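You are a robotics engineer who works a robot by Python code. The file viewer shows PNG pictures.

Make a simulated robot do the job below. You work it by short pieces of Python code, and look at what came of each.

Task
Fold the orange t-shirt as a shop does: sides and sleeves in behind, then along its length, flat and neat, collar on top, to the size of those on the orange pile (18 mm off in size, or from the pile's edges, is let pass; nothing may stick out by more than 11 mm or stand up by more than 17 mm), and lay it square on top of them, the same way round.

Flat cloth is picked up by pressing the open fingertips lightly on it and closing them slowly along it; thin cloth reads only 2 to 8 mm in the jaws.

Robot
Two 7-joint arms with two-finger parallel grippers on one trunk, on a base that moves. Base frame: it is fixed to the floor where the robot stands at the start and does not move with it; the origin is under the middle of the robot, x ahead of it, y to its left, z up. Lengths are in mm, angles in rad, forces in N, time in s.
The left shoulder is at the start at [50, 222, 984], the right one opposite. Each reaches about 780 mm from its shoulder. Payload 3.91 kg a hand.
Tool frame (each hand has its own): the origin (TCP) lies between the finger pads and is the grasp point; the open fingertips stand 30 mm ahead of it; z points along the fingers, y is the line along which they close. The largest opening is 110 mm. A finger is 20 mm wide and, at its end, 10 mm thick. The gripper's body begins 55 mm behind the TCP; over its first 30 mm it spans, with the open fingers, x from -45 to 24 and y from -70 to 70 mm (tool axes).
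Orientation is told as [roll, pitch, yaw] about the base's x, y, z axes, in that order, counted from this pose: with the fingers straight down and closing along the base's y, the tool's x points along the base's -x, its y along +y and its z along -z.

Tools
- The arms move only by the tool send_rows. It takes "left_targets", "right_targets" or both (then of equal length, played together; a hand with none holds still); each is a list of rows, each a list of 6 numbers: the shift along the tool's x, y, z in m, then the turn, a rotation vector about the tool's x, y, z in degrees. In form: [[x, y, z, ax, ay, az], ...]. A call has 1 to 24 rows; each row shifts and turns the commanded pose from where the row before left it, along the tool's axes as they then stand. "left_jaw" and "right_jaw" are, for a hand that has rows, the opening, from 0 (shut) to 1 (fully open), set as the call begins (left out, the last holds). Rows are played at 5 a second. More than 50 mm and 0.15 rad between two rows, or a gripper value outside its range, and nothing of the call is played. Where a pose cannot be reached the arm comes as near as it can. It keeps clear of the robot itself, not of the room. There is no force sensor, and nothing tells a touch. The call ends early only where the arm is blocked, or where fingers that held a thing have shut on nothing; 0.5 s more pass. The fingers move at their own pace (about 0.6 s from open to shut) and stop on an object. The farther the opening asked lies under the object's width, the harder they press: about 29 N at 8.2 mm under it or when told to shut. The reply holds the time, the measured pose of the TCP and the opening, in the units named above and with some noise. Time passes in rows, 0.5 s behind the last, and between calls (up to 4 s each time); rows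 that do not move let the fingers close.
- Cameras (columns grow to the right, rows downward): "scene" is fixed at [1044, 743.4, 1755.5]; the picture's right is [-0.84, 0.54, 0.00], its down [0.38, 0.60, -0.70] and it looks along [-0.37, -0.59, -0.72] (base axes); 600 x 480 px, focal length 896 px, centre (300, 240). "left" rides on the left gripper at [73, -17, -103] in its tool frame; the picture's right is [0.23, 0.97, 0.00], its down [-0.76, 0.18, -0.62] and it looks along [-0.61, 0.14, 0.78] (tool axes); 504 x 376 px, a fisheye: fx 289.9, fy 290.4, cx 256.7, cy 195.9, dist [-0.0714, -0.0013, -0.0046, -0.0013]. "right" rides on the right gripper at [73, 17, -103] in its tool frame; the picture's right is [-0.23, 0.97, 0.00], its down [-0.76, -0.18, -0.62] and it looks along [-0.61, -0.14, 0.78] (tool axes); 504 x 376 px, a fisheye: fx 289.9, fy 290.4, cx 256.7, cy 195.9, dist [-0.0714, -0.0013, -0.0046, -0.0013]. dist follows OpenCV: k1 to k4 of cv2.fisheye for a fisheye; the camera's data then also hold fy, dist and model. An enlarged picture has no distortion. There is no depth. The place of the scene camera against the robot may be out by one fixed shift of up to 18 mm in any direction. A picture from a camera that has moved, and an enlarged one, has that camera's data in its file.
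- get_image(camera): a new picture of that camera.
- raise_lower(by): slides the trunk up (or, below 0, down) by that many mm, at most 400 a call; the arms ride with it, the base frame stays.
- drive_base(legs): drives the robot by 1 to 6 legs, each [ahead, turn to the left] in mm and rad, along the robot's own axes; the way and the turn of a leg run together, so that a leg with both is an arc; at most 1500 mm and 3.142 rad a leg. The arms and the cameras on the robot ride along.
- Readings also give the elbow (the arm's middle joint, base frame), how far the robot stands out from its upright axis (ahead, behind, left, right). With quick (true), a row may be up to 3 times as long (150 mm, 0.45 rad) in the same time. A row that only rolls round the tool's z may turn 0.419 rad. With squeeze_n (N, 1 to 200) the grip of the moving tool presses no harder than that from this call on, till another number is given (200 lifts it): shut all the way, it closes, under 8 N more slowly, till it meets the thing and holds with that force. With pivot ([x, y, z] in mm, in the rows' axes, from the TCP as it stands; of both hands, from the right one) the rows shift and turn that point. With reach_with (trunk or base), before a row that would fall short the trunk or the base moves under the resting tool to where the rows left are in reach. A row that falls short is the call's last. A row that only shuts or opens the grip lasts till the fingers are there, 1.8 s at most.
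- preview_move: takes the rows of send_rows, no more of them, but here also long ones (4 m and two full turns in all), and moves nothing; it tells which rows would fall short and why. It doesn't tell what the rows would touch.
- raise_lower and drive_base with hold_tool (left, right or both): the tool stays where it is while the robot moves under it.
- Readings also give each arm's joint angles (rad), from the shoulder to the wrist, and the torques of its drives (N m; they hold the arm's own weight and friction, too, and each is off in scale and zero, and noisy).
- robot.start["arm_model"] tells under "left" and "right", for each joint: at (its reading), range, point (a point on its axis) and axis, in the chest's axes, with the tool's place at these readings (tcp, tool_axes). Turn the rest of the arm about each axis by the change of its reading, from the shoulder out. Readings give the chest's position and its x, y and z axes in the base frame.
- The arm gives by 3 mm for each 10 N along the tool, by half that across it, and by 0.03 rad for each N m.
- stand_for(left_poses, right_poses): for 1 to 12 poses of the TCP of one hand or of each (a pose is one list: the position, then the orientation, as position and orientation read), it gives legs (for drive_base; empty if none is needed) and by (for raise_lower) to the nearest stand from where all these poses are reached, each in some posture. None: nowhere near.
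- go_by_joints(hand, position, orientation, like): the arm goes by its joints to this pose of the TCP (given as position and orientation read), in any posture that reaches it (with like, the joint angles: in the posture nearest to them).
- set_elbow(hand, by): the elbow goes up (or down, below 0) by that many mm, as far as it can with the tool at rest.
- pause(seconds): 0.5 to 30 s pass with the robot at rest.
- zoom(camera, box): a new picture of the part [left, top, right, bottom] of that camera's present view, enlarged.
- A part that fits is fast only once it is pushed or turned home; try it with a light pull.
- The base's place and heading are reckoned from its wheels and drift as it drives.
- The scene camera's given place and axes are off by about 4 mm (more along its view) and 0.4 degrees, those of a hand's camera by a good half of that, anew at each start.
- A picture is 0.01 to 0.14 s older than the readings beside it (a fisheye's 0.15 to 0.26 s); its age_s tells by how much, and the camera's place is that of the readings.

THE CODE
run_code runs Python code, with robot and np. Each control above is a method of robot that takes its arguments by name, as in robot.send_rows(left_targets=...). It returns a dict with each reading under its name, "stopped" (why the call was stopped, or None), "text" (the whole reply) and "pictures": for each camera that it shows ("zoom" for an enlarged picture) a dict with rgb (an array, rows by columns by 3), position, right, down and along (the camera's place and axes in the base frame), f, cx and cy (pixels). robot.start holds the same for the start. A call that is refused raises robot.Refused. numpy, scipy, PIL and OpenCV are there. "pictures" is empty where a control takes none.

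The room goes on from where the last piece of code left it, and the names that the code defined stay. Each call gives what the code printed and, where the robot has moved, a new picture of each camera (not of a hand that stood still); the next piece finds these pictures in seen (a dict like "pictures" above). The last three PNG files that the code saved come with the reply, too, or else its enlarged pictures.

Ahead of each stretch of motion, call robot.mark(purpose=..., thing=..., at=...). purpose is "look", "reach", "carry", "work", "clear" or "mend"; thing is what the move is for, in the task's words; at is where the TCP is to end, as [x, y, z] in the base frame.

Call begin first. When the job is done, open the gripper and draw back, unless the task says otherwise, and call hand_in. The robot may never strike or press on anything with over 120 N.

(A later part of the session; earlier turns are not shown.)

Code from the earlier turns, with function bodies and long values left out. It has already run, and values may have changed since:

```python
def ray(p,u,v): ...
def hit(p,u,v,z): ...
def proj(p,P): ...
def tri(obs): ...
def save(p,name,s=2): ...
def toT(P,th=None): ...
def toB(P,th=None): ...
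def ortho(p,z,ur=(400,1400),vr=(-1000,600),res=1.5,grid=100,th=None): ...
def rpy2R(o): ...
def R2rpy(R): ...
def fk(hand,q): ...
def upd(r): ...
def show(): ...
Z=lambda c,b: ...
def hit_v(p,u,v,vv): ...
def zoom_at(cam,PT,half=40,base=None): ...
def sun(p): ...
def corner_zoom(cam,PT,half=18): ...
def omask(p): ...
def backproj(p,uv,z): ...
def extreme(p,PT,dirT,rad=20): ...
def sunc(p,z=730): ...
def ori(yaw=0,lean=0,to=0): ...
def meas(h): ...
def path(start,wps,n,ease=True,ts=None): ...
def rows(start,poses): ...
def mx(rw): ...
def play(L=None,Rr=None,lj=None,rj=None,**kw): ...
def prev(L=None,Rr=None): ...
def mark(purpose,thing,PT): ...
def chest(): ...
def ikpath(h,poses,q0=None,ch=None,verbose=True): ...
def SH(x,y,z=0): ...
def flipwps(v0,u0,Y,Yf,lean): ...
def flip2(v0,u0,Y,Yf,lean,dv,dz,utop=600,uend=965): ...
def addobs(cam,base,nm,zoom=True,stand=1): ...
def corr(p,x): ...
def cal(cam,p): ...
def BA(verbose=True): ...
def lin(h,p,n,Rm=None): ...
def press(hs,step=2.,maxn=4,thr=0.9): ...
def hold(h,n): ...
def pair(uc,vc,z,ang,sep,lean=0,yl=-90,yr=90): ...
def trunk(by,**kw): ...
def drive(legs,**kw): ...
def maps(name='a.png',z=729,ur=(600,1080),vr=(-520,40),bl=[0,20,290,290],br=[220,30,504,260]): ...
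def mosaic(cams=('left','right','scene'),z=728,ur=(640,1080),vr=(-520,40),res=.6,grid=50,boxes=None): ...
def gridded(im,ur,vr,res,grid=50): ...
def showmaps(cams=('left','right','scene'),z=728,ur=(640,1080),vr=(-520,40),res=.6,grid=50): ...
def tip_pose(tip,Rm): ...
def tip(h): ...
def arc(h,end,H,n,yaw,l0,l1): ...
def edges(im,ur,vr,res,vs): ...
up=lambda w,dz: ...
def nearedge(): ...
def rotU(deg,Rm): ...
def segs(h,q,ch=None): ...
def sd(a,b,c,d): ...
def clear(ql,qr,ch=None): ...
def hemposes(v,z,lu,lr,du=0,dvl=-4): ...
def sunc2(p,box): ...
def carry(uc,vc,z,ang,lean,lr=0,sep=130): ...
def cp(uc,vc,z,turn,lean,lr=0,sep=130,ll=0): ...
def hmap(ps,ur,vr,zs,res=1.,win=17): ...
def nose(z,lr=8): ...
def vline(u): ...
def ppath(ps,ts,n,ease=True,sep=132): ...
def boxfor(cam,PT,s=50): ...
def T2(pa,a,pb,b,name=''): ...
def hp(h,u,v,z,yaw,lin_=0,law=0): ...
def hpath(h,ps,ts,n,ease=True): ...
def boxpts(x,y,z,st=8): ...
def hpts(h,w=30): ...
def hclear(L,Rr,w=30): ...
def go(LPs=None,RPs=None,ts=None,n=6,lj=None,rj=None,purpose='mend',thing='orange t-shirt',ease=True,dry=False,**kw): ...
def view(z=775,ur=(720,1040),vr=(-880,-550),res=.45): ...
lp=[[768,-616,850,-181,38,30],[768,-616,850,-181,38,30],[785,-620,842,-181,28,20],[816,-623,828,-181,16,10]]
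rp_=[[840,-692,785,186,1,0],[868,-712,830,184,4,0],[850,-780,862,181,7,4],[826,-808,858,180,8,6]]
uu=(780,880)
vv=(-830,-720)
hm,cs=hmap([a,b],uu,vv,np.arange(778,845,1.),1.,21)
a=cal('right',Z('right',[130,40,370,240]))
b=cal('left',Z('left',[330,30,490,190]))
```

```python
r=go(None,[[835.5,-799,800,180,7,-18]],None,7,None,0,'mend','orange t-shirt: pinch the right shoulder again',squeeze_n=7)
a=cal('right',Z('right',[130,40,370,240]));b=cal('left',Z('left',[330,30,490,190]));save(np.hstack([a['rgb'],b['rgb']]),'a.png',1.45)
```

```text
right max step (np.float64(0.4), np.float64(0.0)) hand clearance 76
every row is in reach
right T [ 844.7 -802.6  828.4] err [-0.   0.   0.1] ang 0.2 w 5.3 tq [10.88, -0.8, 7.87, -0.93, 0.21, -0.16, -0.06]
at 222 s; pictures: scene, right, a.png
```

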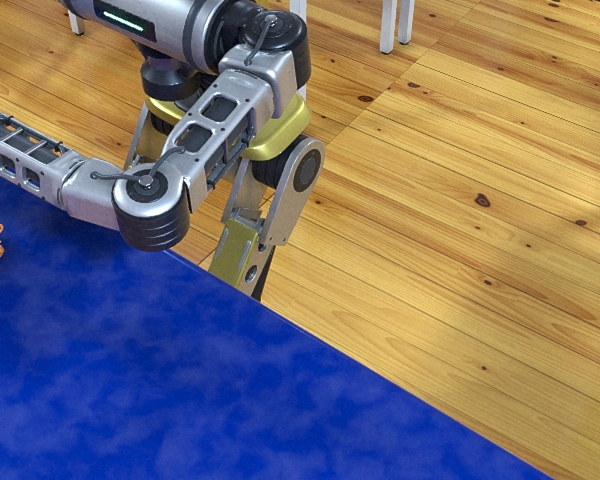

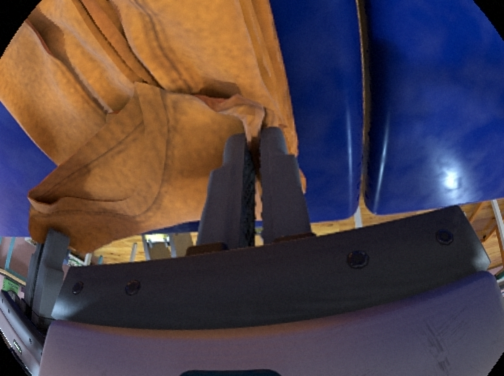

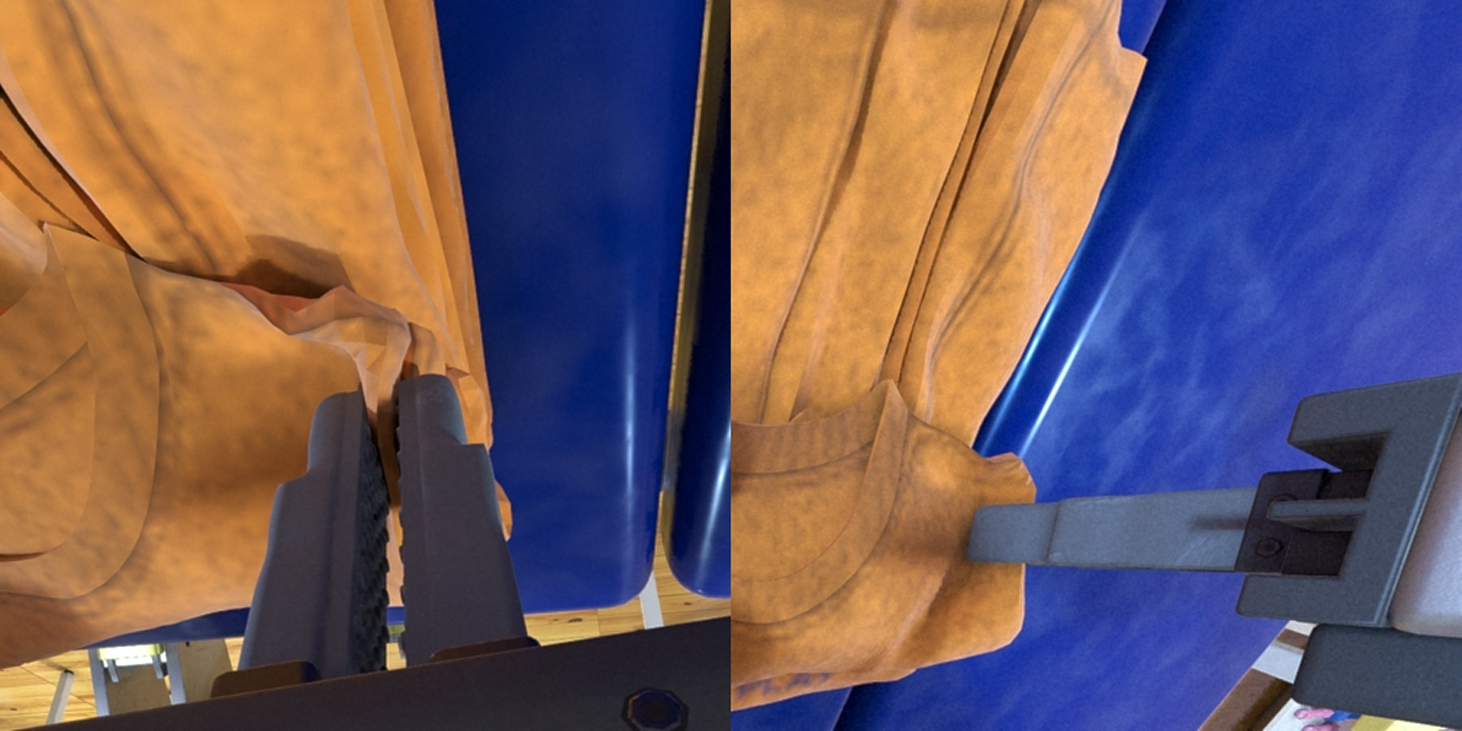

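```python
r=go([[835,-622,862,-180,14,6],[872,-622,868,-179,14,2],[908,-622,832,-178,16,3]],[[846,-802,850,180,9,-12],[877,-805,868,180,12,-6],[912,-805,832,181,16,2]],[0,4,8,13],13,0,0,'mend','orange t-shirt: lay the chest half back over the hem',squeeze_n=16)
view(800,(700,1020))
V6=dict(l=cal('left',Z('left',[180,20,500,260])),r=cal('right',Z('right',[10,20,330,260])))
save(V6['l'],'a.png',2);save(V6['r'],'b.png',2)
```

```text
left max step (np.float64(14.5), np.float64(0.032)) right max step (np.float64(13.0), np.float64(0.04)) hand clearance 76
every row is in reach
left T [ 906.9 -613.2  861.5] err [0.4 0.5 0.7] ang 0.27 w 4.0 tq [15.57, -0.27, 5.74, 1.41, 0.15, 0.15, 0.07]
right T [ 911.1 -812.7  861.5] err [0.1 0.5 0.7] ang 0.28 w 4.6 tq [11.27, -0.34, 8.66, -0.35, 0.24, 0.14, -0.01]
at 226 s; pictures: scene, right, left, c.png, a.png, b.png
```

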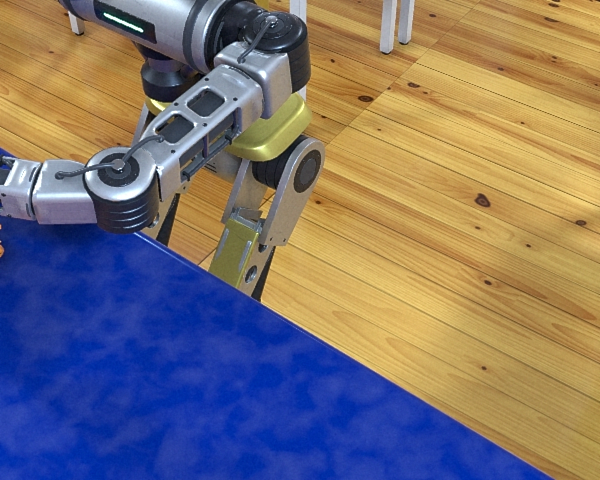

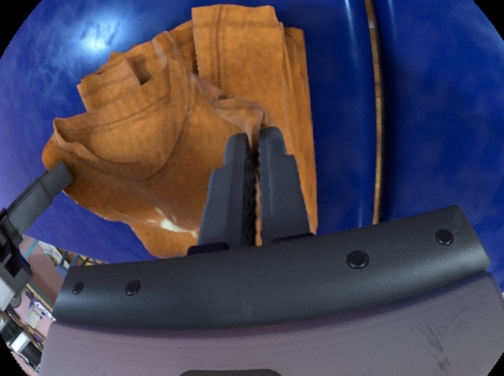

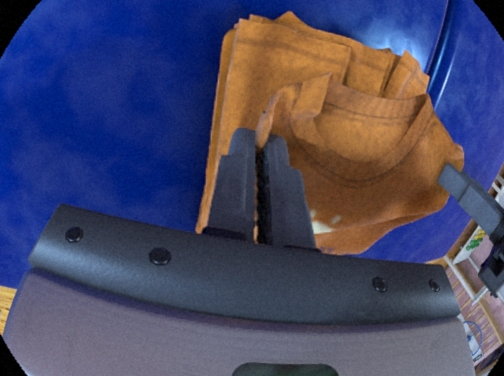

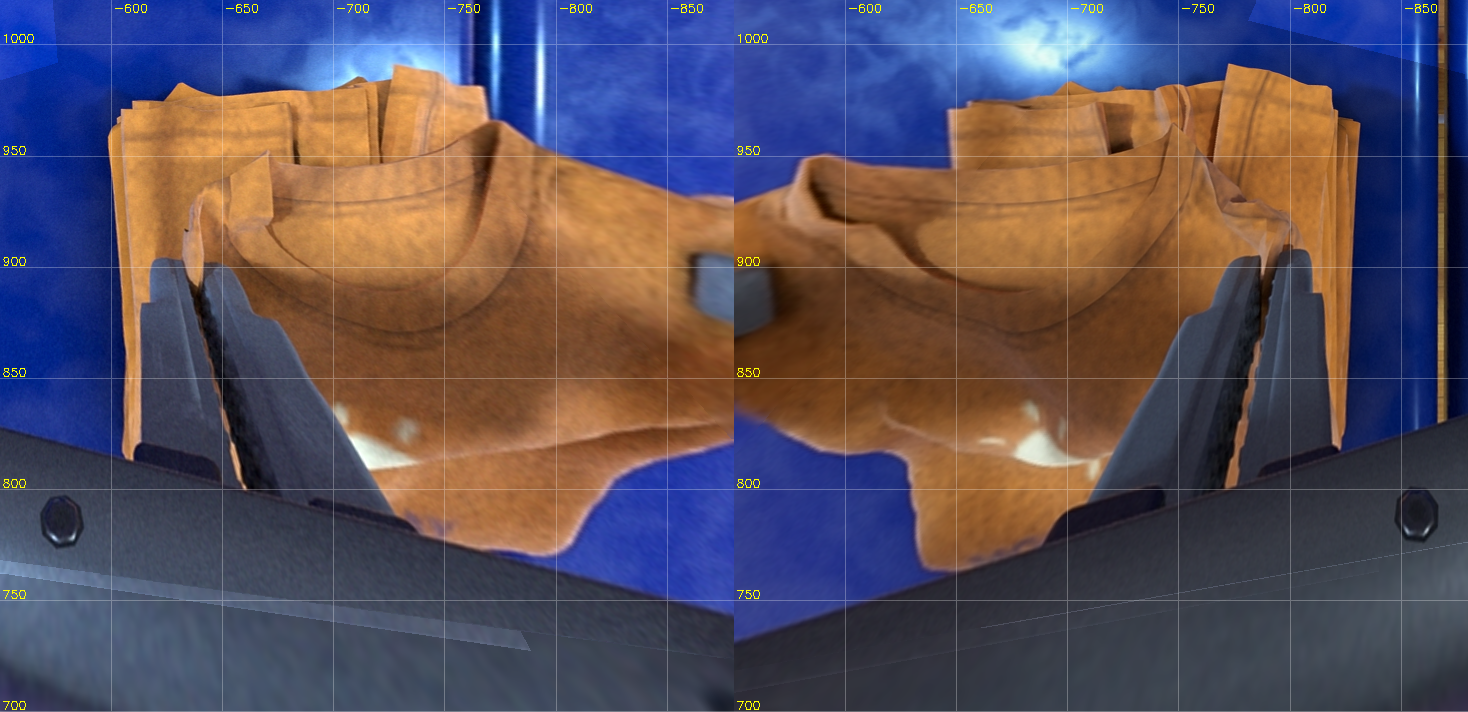

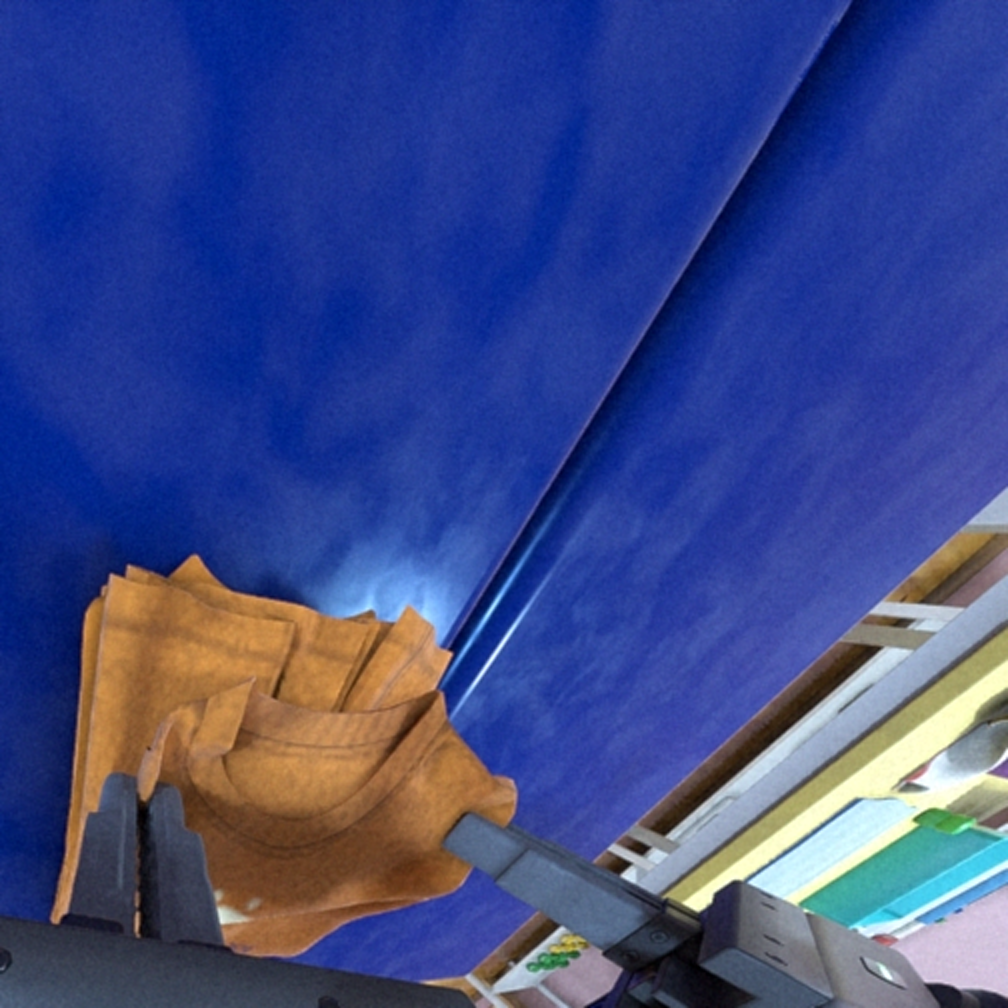

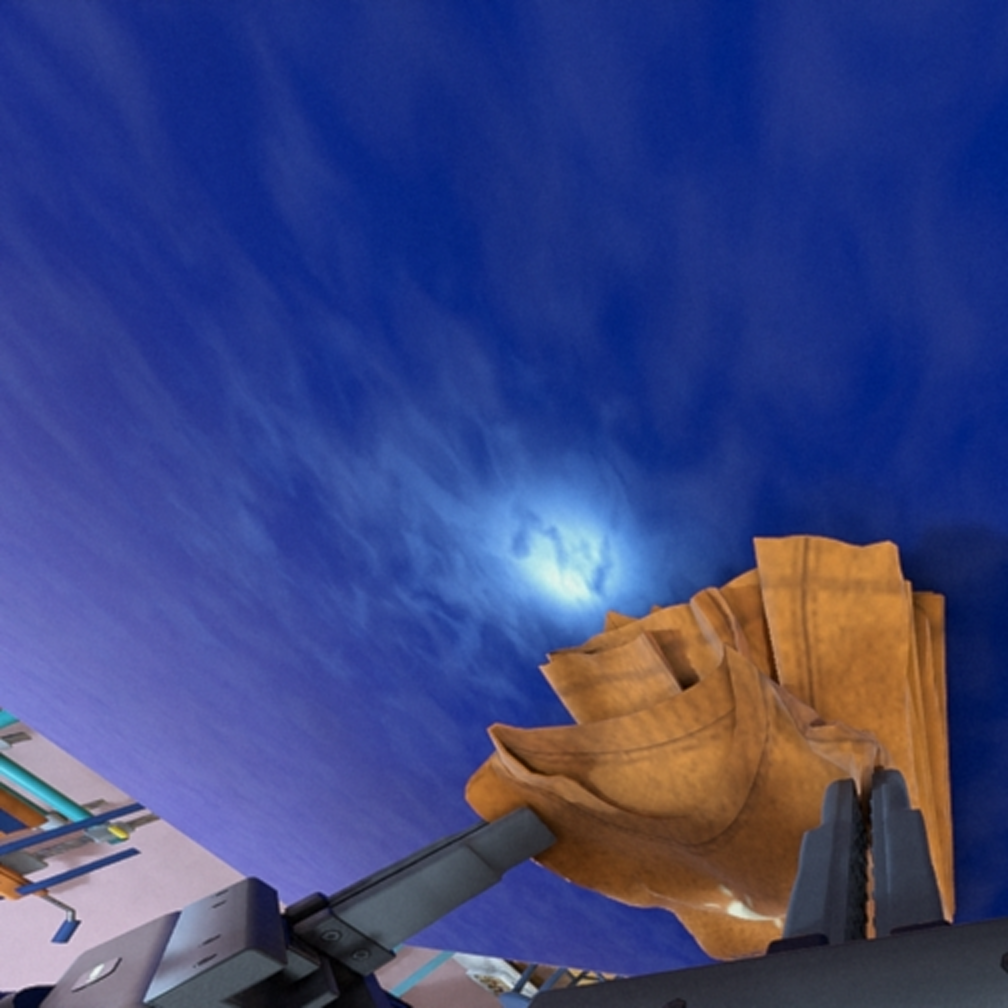

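```python
l,r_=V6['l'],V6['r']
T2(l,(254,678),r_,(492,725),'collar L');T2(l,(441,691),r_,(727,646),'collar R')
T2(l,(193,555),r_,(608,613),'pile collar L');T2(l,(410,605),r_,(756,538),'flap R corner');T2(l,(449,653),r_,(893,541),'hem R loop');T2(l,(110,575),r_,(541,666),'hem L loop');T2(l,(293,623),r_,(650,632),'flap L corner')
print('pile L',backproj(l,np.array([(88,607),(70,840),(53,915)])/2,735).round(0).tolist(),backproj(l,np.array([(100,598),(85,800)])/2,752).round(0).tolist())
print('pile R',backproj(r_,np.array([(944,595),(948,750),(954,915)])/2,735).round(0).tolist(),backproj(r_,np.array([(910,581),(915,700)])/2,755).round(0).tolist())
print('nose',backproj(r_,np.array([(705,950),(730,960),(770,958)])/2,772).round(0).tolist(),backproj(l,np.array([(235,950),(290,957),(315,940)])/2,772).round(0).tolist())
```

```text
collar L [ 956.1 -647.6  834.7] [array([-0. ,  0.2]), array([-0.1, -0.1])]
collar R [ 965.4 -757.5  813.4] [array([-0.6,  1.1]), array([-0.5, -1.4])]
pile collar L [ 985.3 -651.   750.7] [array([-0.3,  1.1]), array([-0.5, -0.8])]
flap R corner [ 994.3 -758.5  771.5] [array([-0.4,  0.7]), array([-0.3, -0.9])]
hem R loop [ 982.5 -809.9  764.9] [array([-0.2,  0.4]), array([-0.1, -0.7])]
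hem L loop [ 970.  -611.3  772.5] [array([-0.1,  0.8]), array([-0.3, -0.5])]
flap L corner [ 973.3 -695.   776.7] [array([-0.2,  0.6]), array([-0.3, -0.5])]
pile L [[956.0, -613.0, 735.0], [825.0, -625.0, 735.0], [756.0, -623.0, 735.0]] [[961.0, -614.0, 752.0], [864.0, -625.0, 752.0]]
pile R [[960.0, -823.0, 735.0], [887.0, -819.0, 735.0], [758.0, -812.0, 735.0]] [[968.0, -812.0, 755.0], [922.0, -808.0, 755.0]]
nose [[735.0, -594.0, 772.0], [724.0, -616.0, 772.0], [733.0, -661.0, 772.0]] [[748.0, -771.0, 772.0], [733.0, -838.0, 772.0], [755.0, -854.0, 772.0]]
at 226 s; pictures: none, as the robot has not moved
```

```python
r=go([[925,-624,818,-178,20,5],[938,-626,794,-177,26,7]],[[928,-807,818,181,20,6],[941,-807,794,182,26,10]],[0,3,7],7,0,0,'mend','orange t-shirt: lay the chest half back over the hem')
view(782,(700,1020))
V7=dict(l=cal('left',Z('left',[180,30,470,260])),r=cal('right',Z('right',[30,30,330,260])))
save(V7['l'],'a.png',2);save(V7['r'],'b.png',2)
```

```text
left max step (np.float64(9.1), np.float64(0.036)) right max step (np.float64(9.0), np.float64(0.043)) hand clearance 97
every row is in reach
left T [ 935.3 -612.7  820.9] err [0.6 0.2 0.1] ang 0.32 w 4.0 tq [15.73, -0.63, 5.37, 2.01, 0.19, 0.31, 0.03]
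right T [ 935.9 -820.1  821.1] err [-0.4  0.1  0.5] ang 0.32 w 4.6 tq [11.0, 1.16, 8.4, -0.31, 0.33, 0.41, -0.04]
at 228 s; pictures: scene, right, left, c.png, a.png, b.png
```

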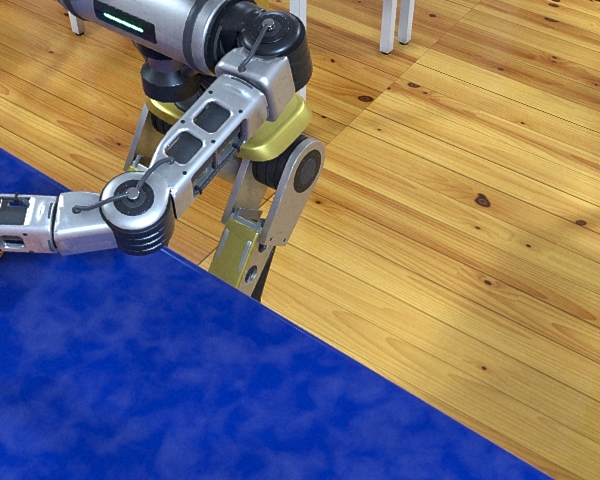

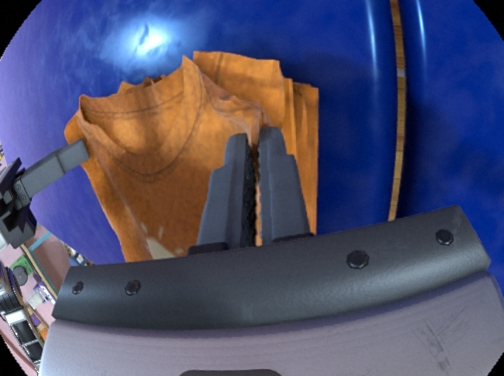

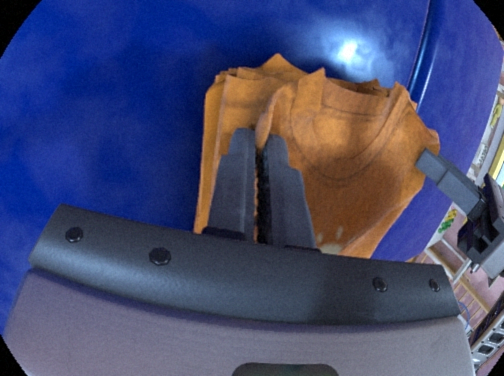

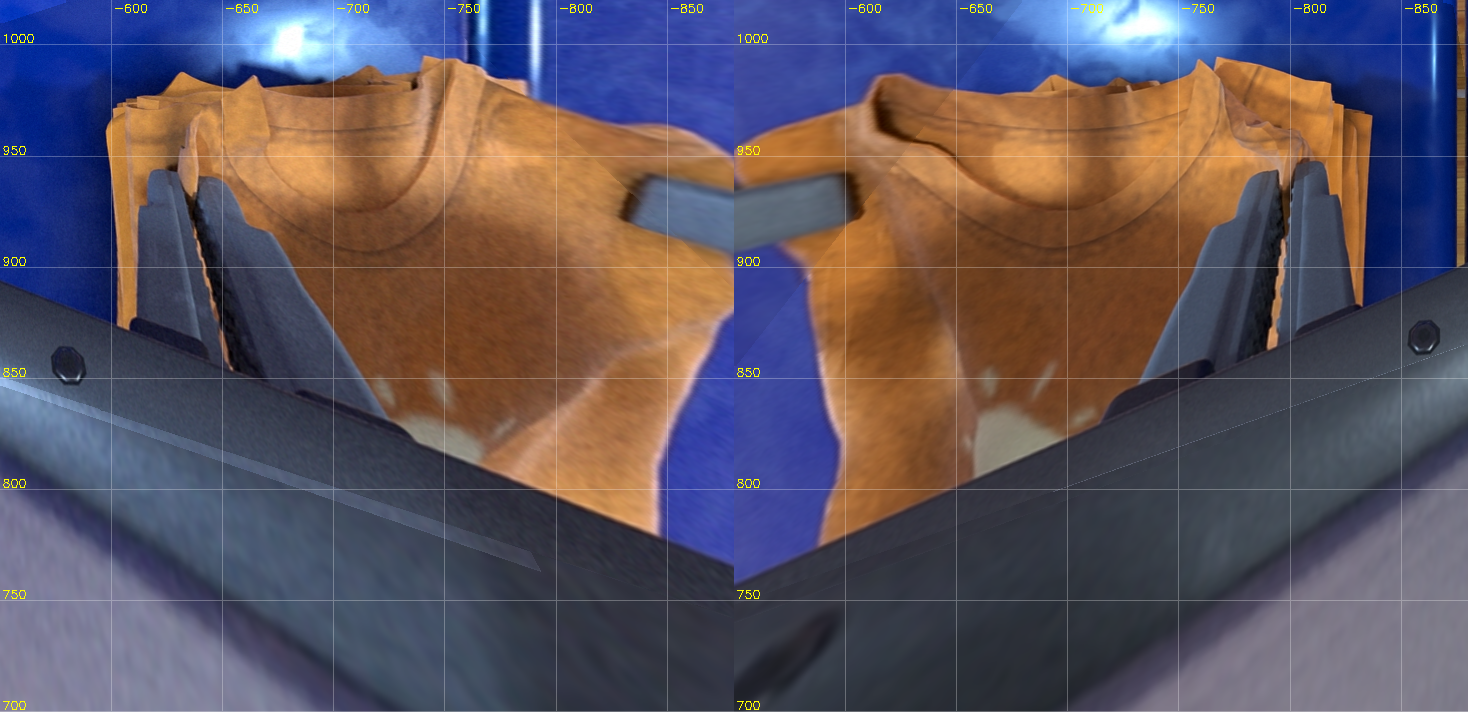

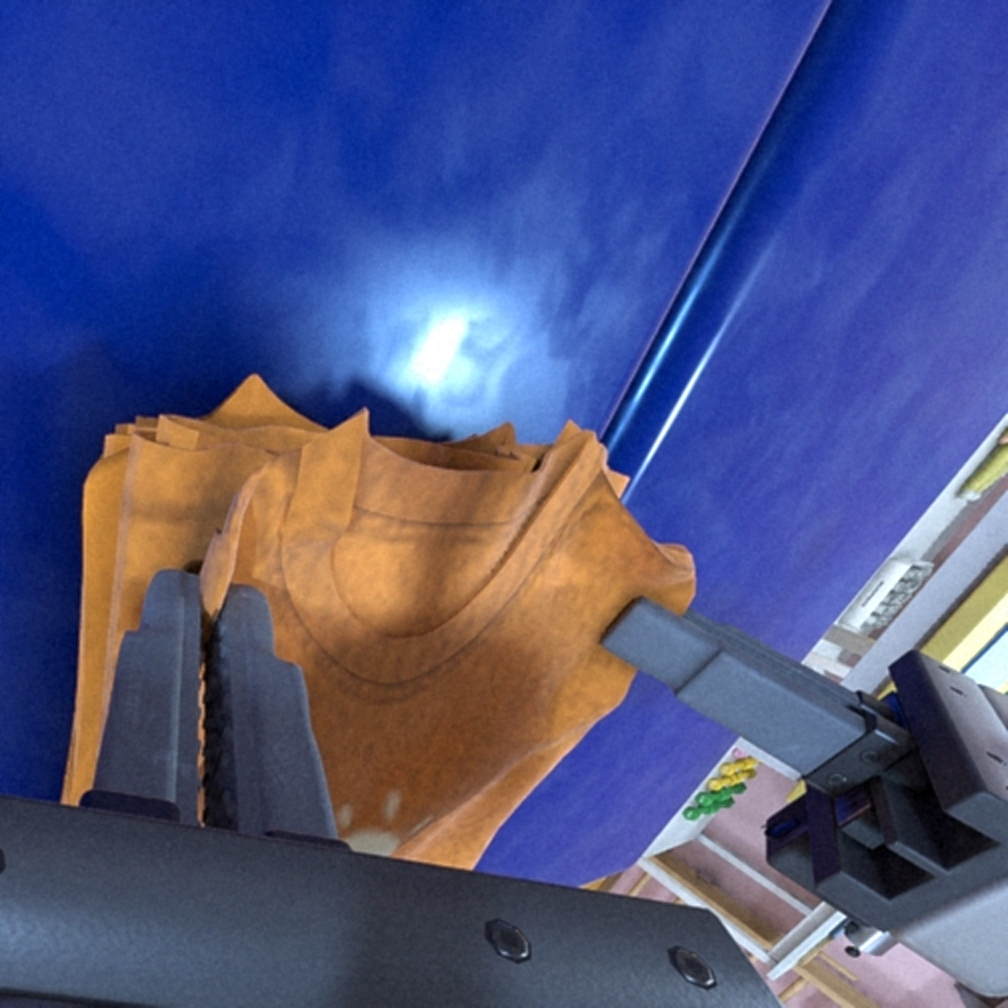

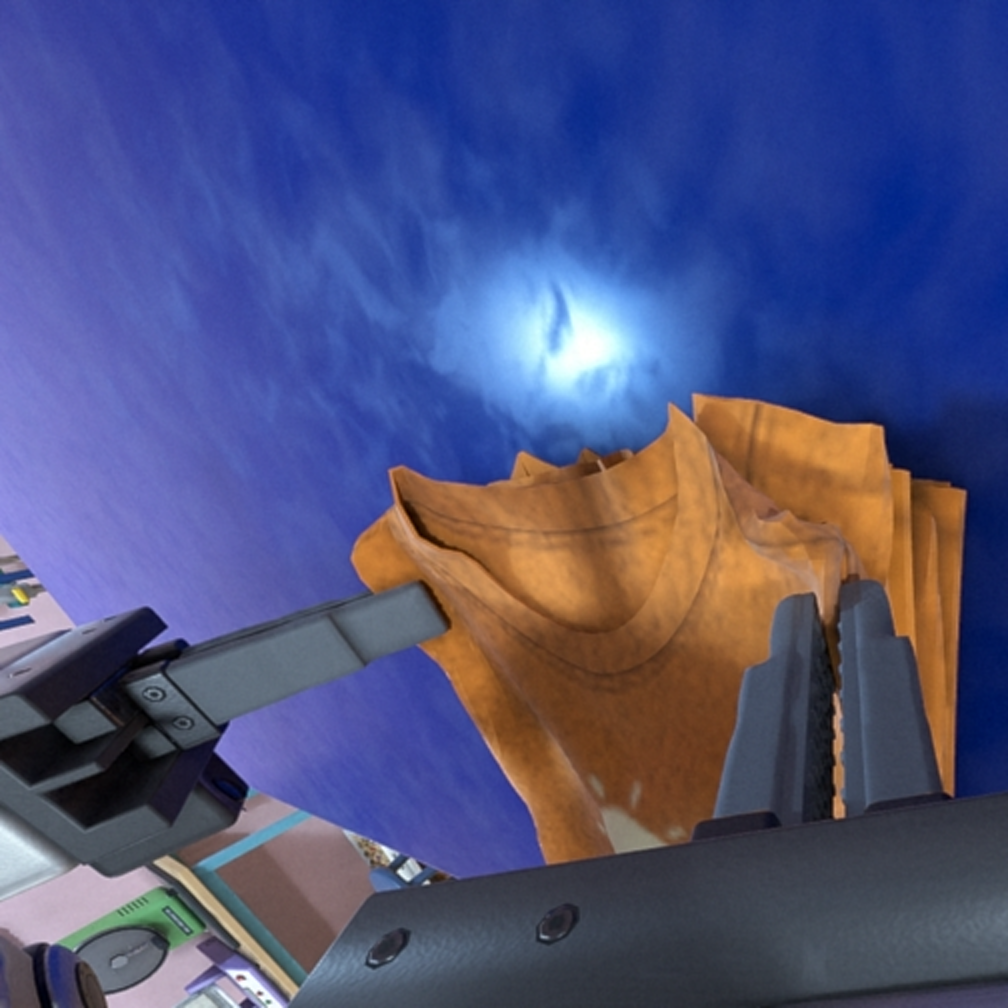

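```python
l,r_=V7['l'],V7['r']
T2(l,(365,408),r_,(400,467),'collar L');T2(l,(588,432),r_,(671,404),'collar R')
T2(l,(255,374),r_,(521,452),'pile collar L');T2(l,(570,420),r_,(694,394),'flap R corner');T2(l,(628,477),r_,(882,427),'hem R loop')
T2(l,(393,803),r_,(635,795),'ray');T2(l,(345,813),r_,(598,787),'ray')
print(backproj(l,np.array([(130,433),(160,415)])/2,772).round(0).tolist())
uu=(820,990);vv=(-800,-630)
hm,cs=hmap([l,r_],uu,vv,np.arange(770,815,1.),1.,21)
print('   ',list(range(-650,-795,-12)))
for u in (970,955,940,925,910,895,880,865,850):
    i=int(uu[1]-u);print(u,[(int(hm[i,int(vv[1]-v)]) if cs[i,int(vv[1]-v)]>.4 else 0) for v in range(-650,-795,-12)])
```

```text
collar L [ 986.8 -651.2  796.6] [array([-0.2,  0.6]), array([-0.1, -0.4])]
collar R [ 993.1 -757.2  779.2] [array([-0.1,  0.2]), array([-0. , -0.2])]
pile collar L [ 985.8 -651.8  750.9] [array([-0.1,  0.6]), array([-0.1, -0.4])]
flap R corner [ 994.9 -758.6  770.6] [array([-0.1,  0.2]), array([-0. , -0.3])]
hem R loop [ 982.1 -812.4  767.9] [array([-0.3,  0.7]), array([-0. , -1.1])]
ray [ 869.8 -717.4  802.3] [array([-0.1, -0.6]), array([-0.2,  0.5])]
ray [ 868.3 -696.2  801.5] [array([-0. , -0.3]), array([-0.1,  0.2])]
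[[971.0, -610.0, 772.0], [975.0, -617.0, 772.0]]
    [-650, -662, -674, -686, -698, -710, -722, -734, -746, -758, -770, -782, -794]
970 [786, 790, 791, 776, 796, 0, 0, 0, 791, 780, 0, 0, 0]
955 [0, 0, 783, 782, 782, 781, 782, 0, 774, 782, 783, 784, 800]
940 [792, 0, 777, 777, 782, 782, 785, 0, 774, 774, 784, 777, 800]
925 [0, 791, 790, 789, 786, 788, 787, 787, 787, 786, 770, 0, 0]
910 [790, 0, 0, 790, 0, 792, 0, 789, 0, 0, 0, 0, 786]
895 [807, 0, 0, 0, 0, 0, 0, 0, 0, 0, 0, 814, 814]
880 [799, 0, 0, 0, 812, 809, 0, 0, 811, 0, 0, 0, 814]
865 [783, 783, 791, 0, 0, 803, 0, 0, 0, 0, 0, 0, 0]
850 [0, 0, 0, 0, 0, 0, 0, 0, 0, 0, 0, 0, 0]
at 228 s; pictures: none, as the robot has not moved
```

```python
r=go([[946,-627,784,-177,28,8]],[[949,-807,784,182,28,11]],None,4,0,0,'mend','orange t-shirt: lay the chest half back over the hem')
view(782,(700,1020))
V8=dict(l=cal('left',Z('left',[180,30,470,260])),r=cal('right',Z('right',[30,30,330,260])))
save(V8['l'],'a.png',2);save(V8['r'],'b.png',2)
```

```text
left max step (np.float64(4.1), np.float64(0.012)) right max step (np.float64(4.1), np.float64(0.012)) hand clearance 130
every row is in reach
left T [ 942.  -613.   810.7] err [-0.3 -0.1  0.5] ang 0.26 w 4.0 tq [15.32, -0.73, 5.49, 2.73, 0.12, 0.49, 0.08]
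right T [ 943.4 -821.1  810. ] err [-0.6 -0.  -0. ] ang 0.14 w 4.6 tq [11.64, 1.71, 8.23, 0.0, 0.29, 0.47, -0.02]
at 229 s; pictures: scene, right, left, c.png, a.png, b.png
```

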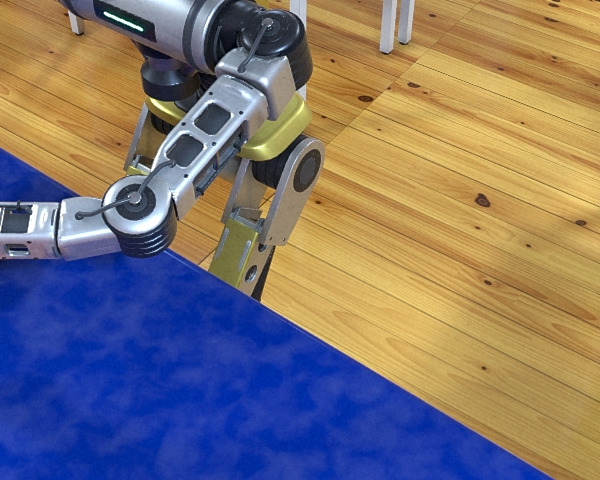

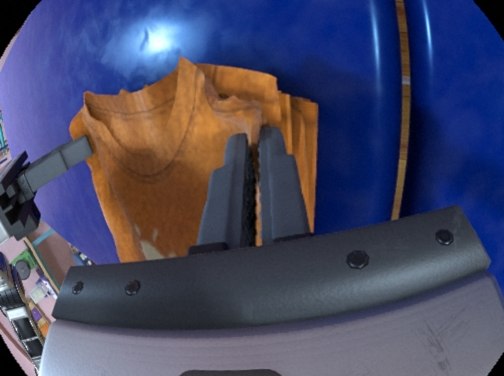

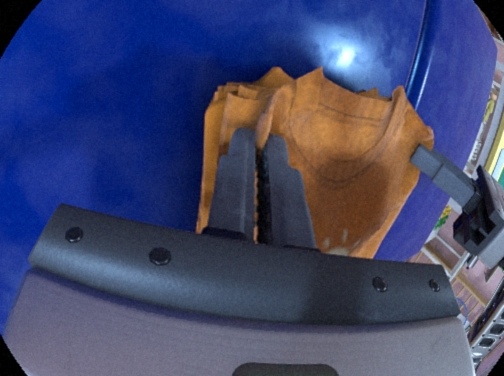

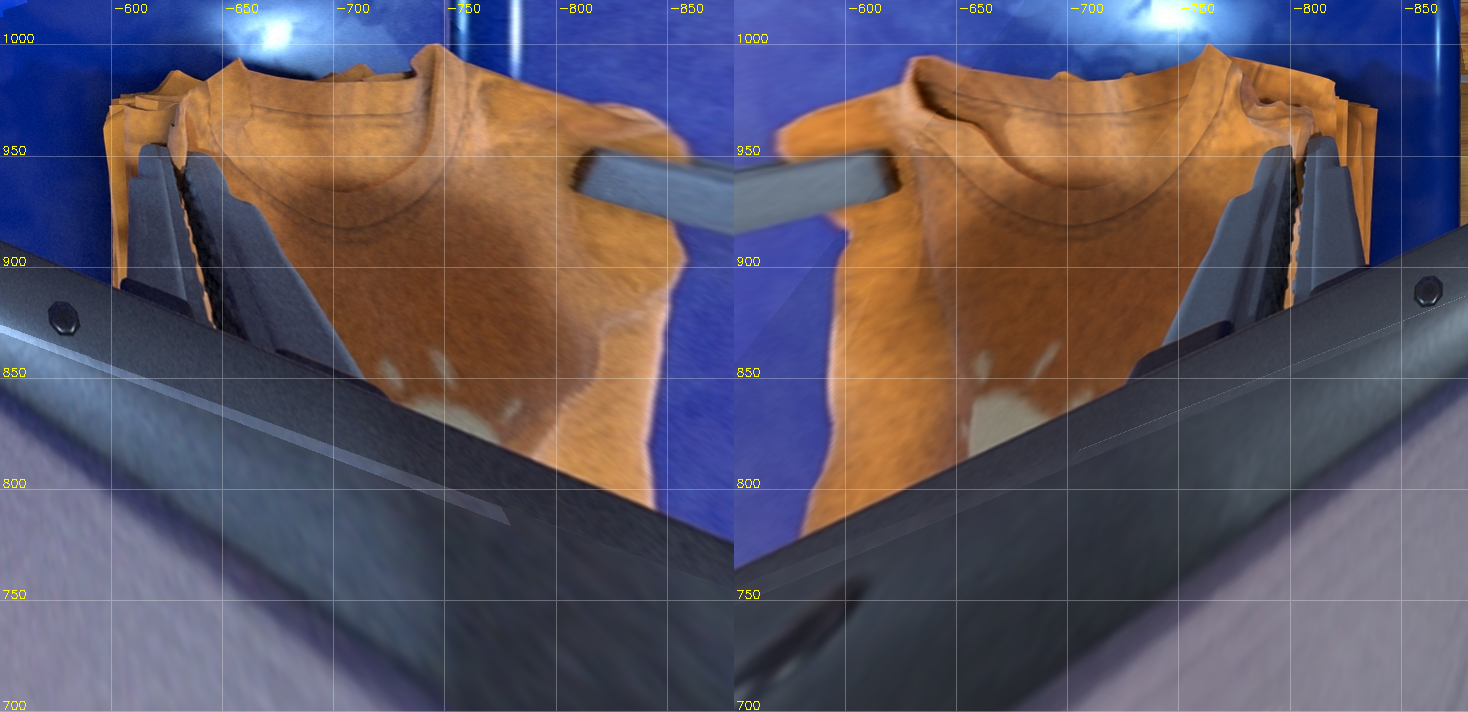

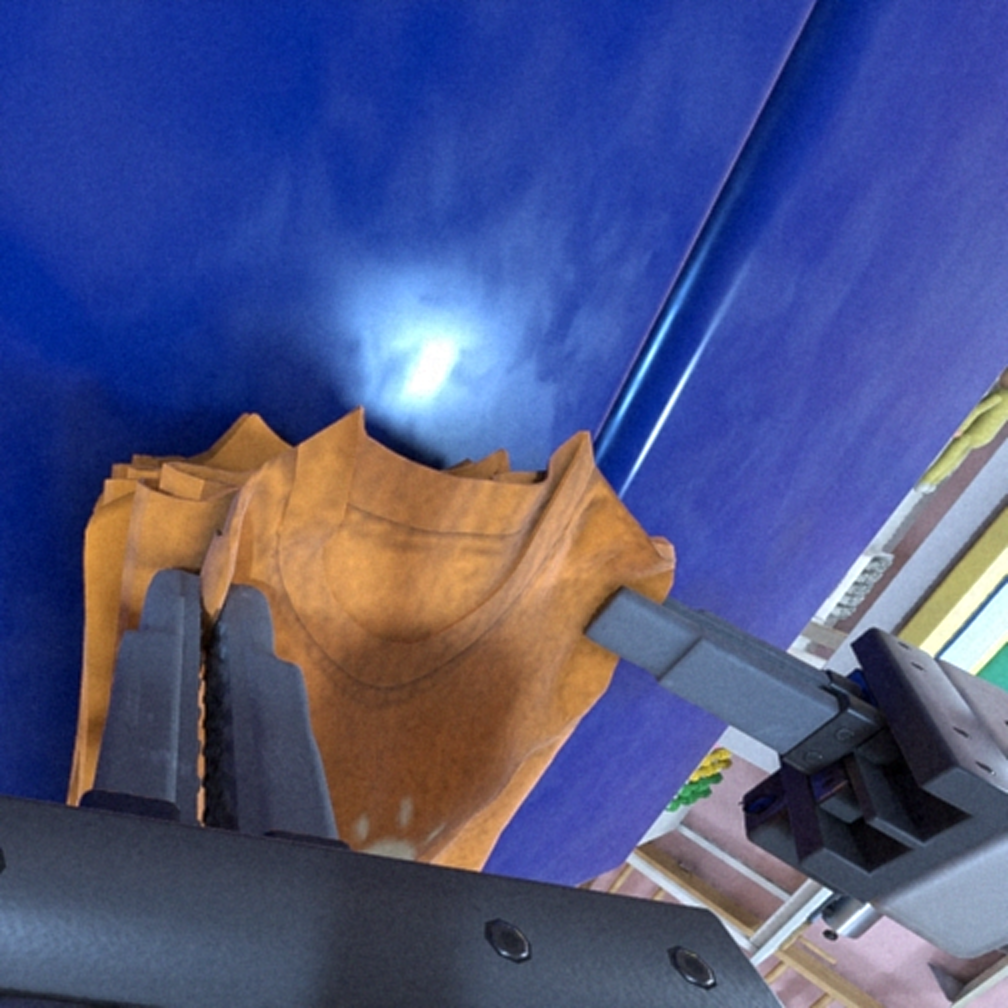

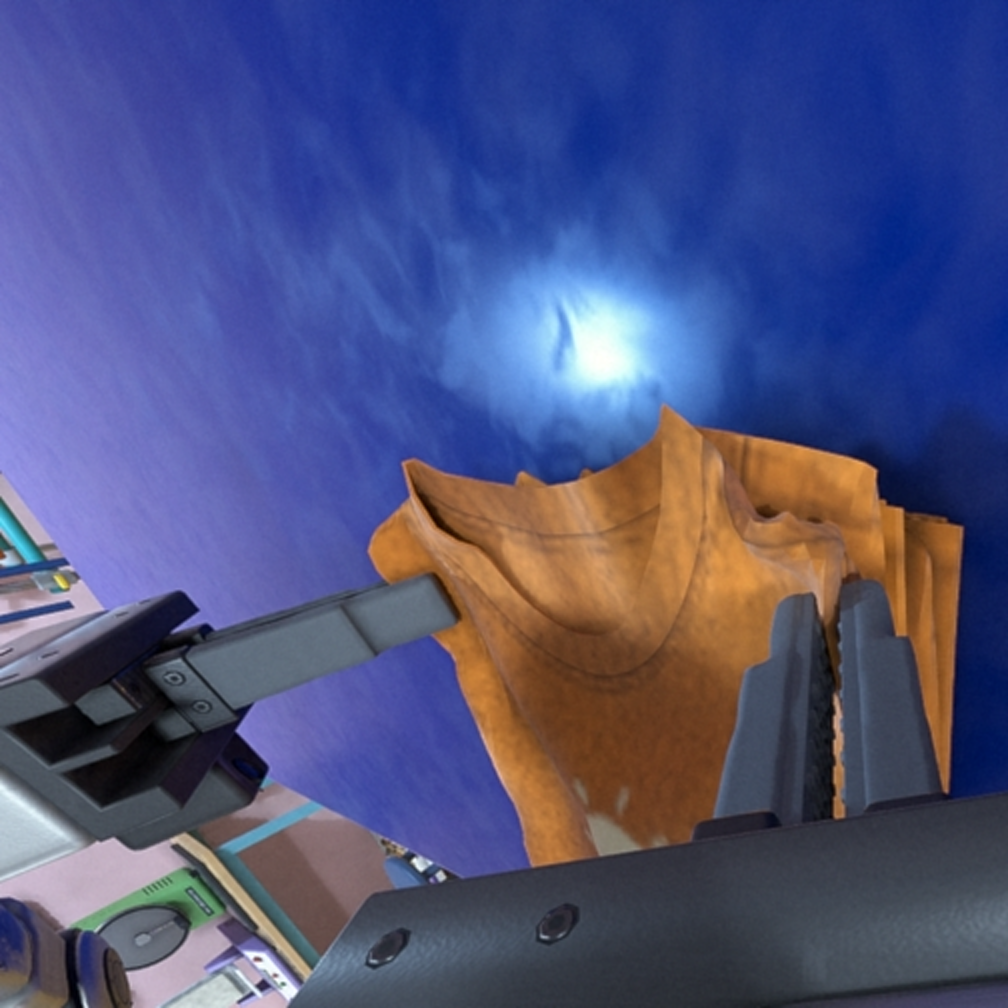

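```python
l,r_=V8['l'],V8['r']
T2(l,(362,408),r_,(412,459),'collar L');T2(l,(585,432),r_,(665,405),'collar R')
T2(l,(406,812),r_,(622,800),'ray');T2(l,(362,828),r_,(582,792),'ray');T2(l,(436,832),r_,(659,840),'ray')
print(backproj(r_,np.array([(876,470)])/2,768).round(0).tolist())
uu=(820,990);vv=(-800,-630)
hm,cs=hmap([l,r_],uu,vv,np.arange(770,815,1.),1.,25)
print('   ',list(range(-650,-795,-12)))
for u in (970,955,940,925,910,895,880,865,850):
    i=int(uu[1]-u);print(u,[(int(hm[i,int(vv[1]-v)]) if cs[i,int(vv[1]-v)]>.35 else 0) for v in range(-650,-795,-12)])
```

```text
collar L [ 994.4 -651.6  788.6] [array([ 0.3, -1. ]), array([0.2, 0.5])]
collar R [1000.3 -757.4  775.1] [array([ 0.1, -0.3]), array([0. , 0.2])]
ray [ 877.9 -717.9  800.2] [array([-0.3, -1.2]), array([-0.5,  1. ])]
ray [ 876.6 -696.4  801.1] [array([-0.3, -1. ]), array([-0.4,  0.8])]
ray [ 867.4 -736.1  803.6] [array([-0.5, -1.5]), array([-0.7,  1.5])]
[[981.0, -813.0, 768.0]]
    [-650, -662, -674, -686, -698, -710, -722, -734, -746, -758, -770, -782, -794]
970 [0, 0, 778, 778, 770, 781, 785, 804, 803, 0, 0, 0, 795]
955 [0, 790, 790, 778, 779, 779, 783, 783, 774, 781, 780, 777, 789]
940 [0, 803, 772, 780, 779, 783, 783, 783, 774, 782, 0, 772, 774]
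925 [803, 0, 0, 784, 783, 783, 783, 783, 783, 0, 0, 808, 808]
910 [785, 0, 0, 0, 785, 786, 786, 0, 0, 0, 809, 804, 804]
895 [0, 0, 0, 0, 807, 807, 0, 0, 0, 0, 0, 777, 777]
880 [0, 0, 0, 0, 0, 0, 0, 0, 0, 0, 0, 813, 779]
865 [0, 0, 0, 0, 0, 794, 0, 0, 0, 0, 0, 0, 0]
850 [0, 0, 0, 0, 0, 0, 0, 0, 0, 0, 0, 0, 0]
at 229 s; pictures: none, as the robot has not moved
```

```python
lp=[[946,-628,786,-177,28,8],[944,-616,812,-177,26,8],[925,-605,870,-150,16,4],[880,-610,905,-100,8,0]]
rp_=[[949,-806,786,182,28,11],[946,-818,812,181,26,10],[928,-825,870,155,16,4],[885,-820,905,105,8,0]]
r=go(lp,rp_,[0,2,5,10,17],19,16,16,'clear','orange t-shirt')
view(785,(700,1030))
V9=dict(l=cal('left',Z('left',[130,20,400,260])),r=cal('right',Z('right',[100,20,380,260])))
save(V9['l'],'a.png',2);save(V9['r'],'b.png',2)
```

```text
left max step (np.float64(16.9), np.float64(0.166)) right max step (np.float64(16.7), np.float64(0.16)) hand clearance 97
every row is in reach
Traceback (most recent call last):
  File "code127", line 4, in <module>
    r=go(lp,rp_,[0,2,5,10,17],19,16,16,'clear','orange t-shirt')
  File "code97", line 14, in go
    r=play(L,Rr,lj,rj,**kw)
  File "code15", line 38, in play
    r=upd(robot.send_rows(**a))
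          ~~~~~~~~~~~~~~~^^^^^
Refused: row 10 steps farther than a row can; nothing moved
at 229 s; pictures: scene
```

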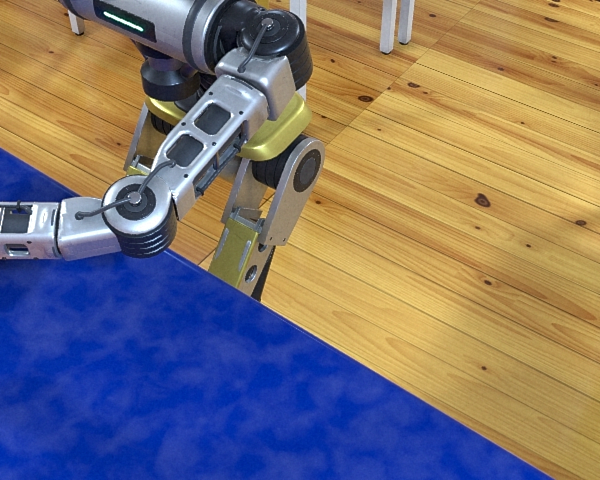

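```python
lp=[[946,-628,786,-177,28,8],[944,-616,812,-177,26,8],[920,-606,860,-178,18,4],[868,-606,878,-180,12,-3]]
rp_=[[949,-806,786,182,28,11],[946,-818,812,181,26,10],[922,-824,860,180,18,4],[870,-822,878,180,12,-3]]
r=go(lp,rp_,[0,2,5,8,12],12,16,16,'clear','orange t-shirt')
view(785,(700,1030))
V9=dict(l=cal('left',Z('left',[180,0,460,240])),r=cal('right',Z('right',[40,0,320,240])))
save(V9['l'],'a.png',2);save(V9['r'],'b.png',2)
```

```text
left max step (np.float64(28.1), np.float64(0.082)) right max step (np.float64(27.7), np.float64(0.094)) hand clearance 114
every row is in reach
left T [ 870.8 -599.3  908.1] err [1.2 0.5 0.8] ang 0.33 w 15.8 tq [14.92, -0.88, 5.66, 0.7, 0.14, 0.12, 0.05]
right T [ 872.4 -827.9  907.4] err [0.9 0.3 0.1] ang 0.14 w 15.8 tq [10.11, -2.19, 8.78, -1.02, 0.23, 0.06, -0.04]
at 233 s; pictures: scene, right, left, c.png, a.png, b.png
```

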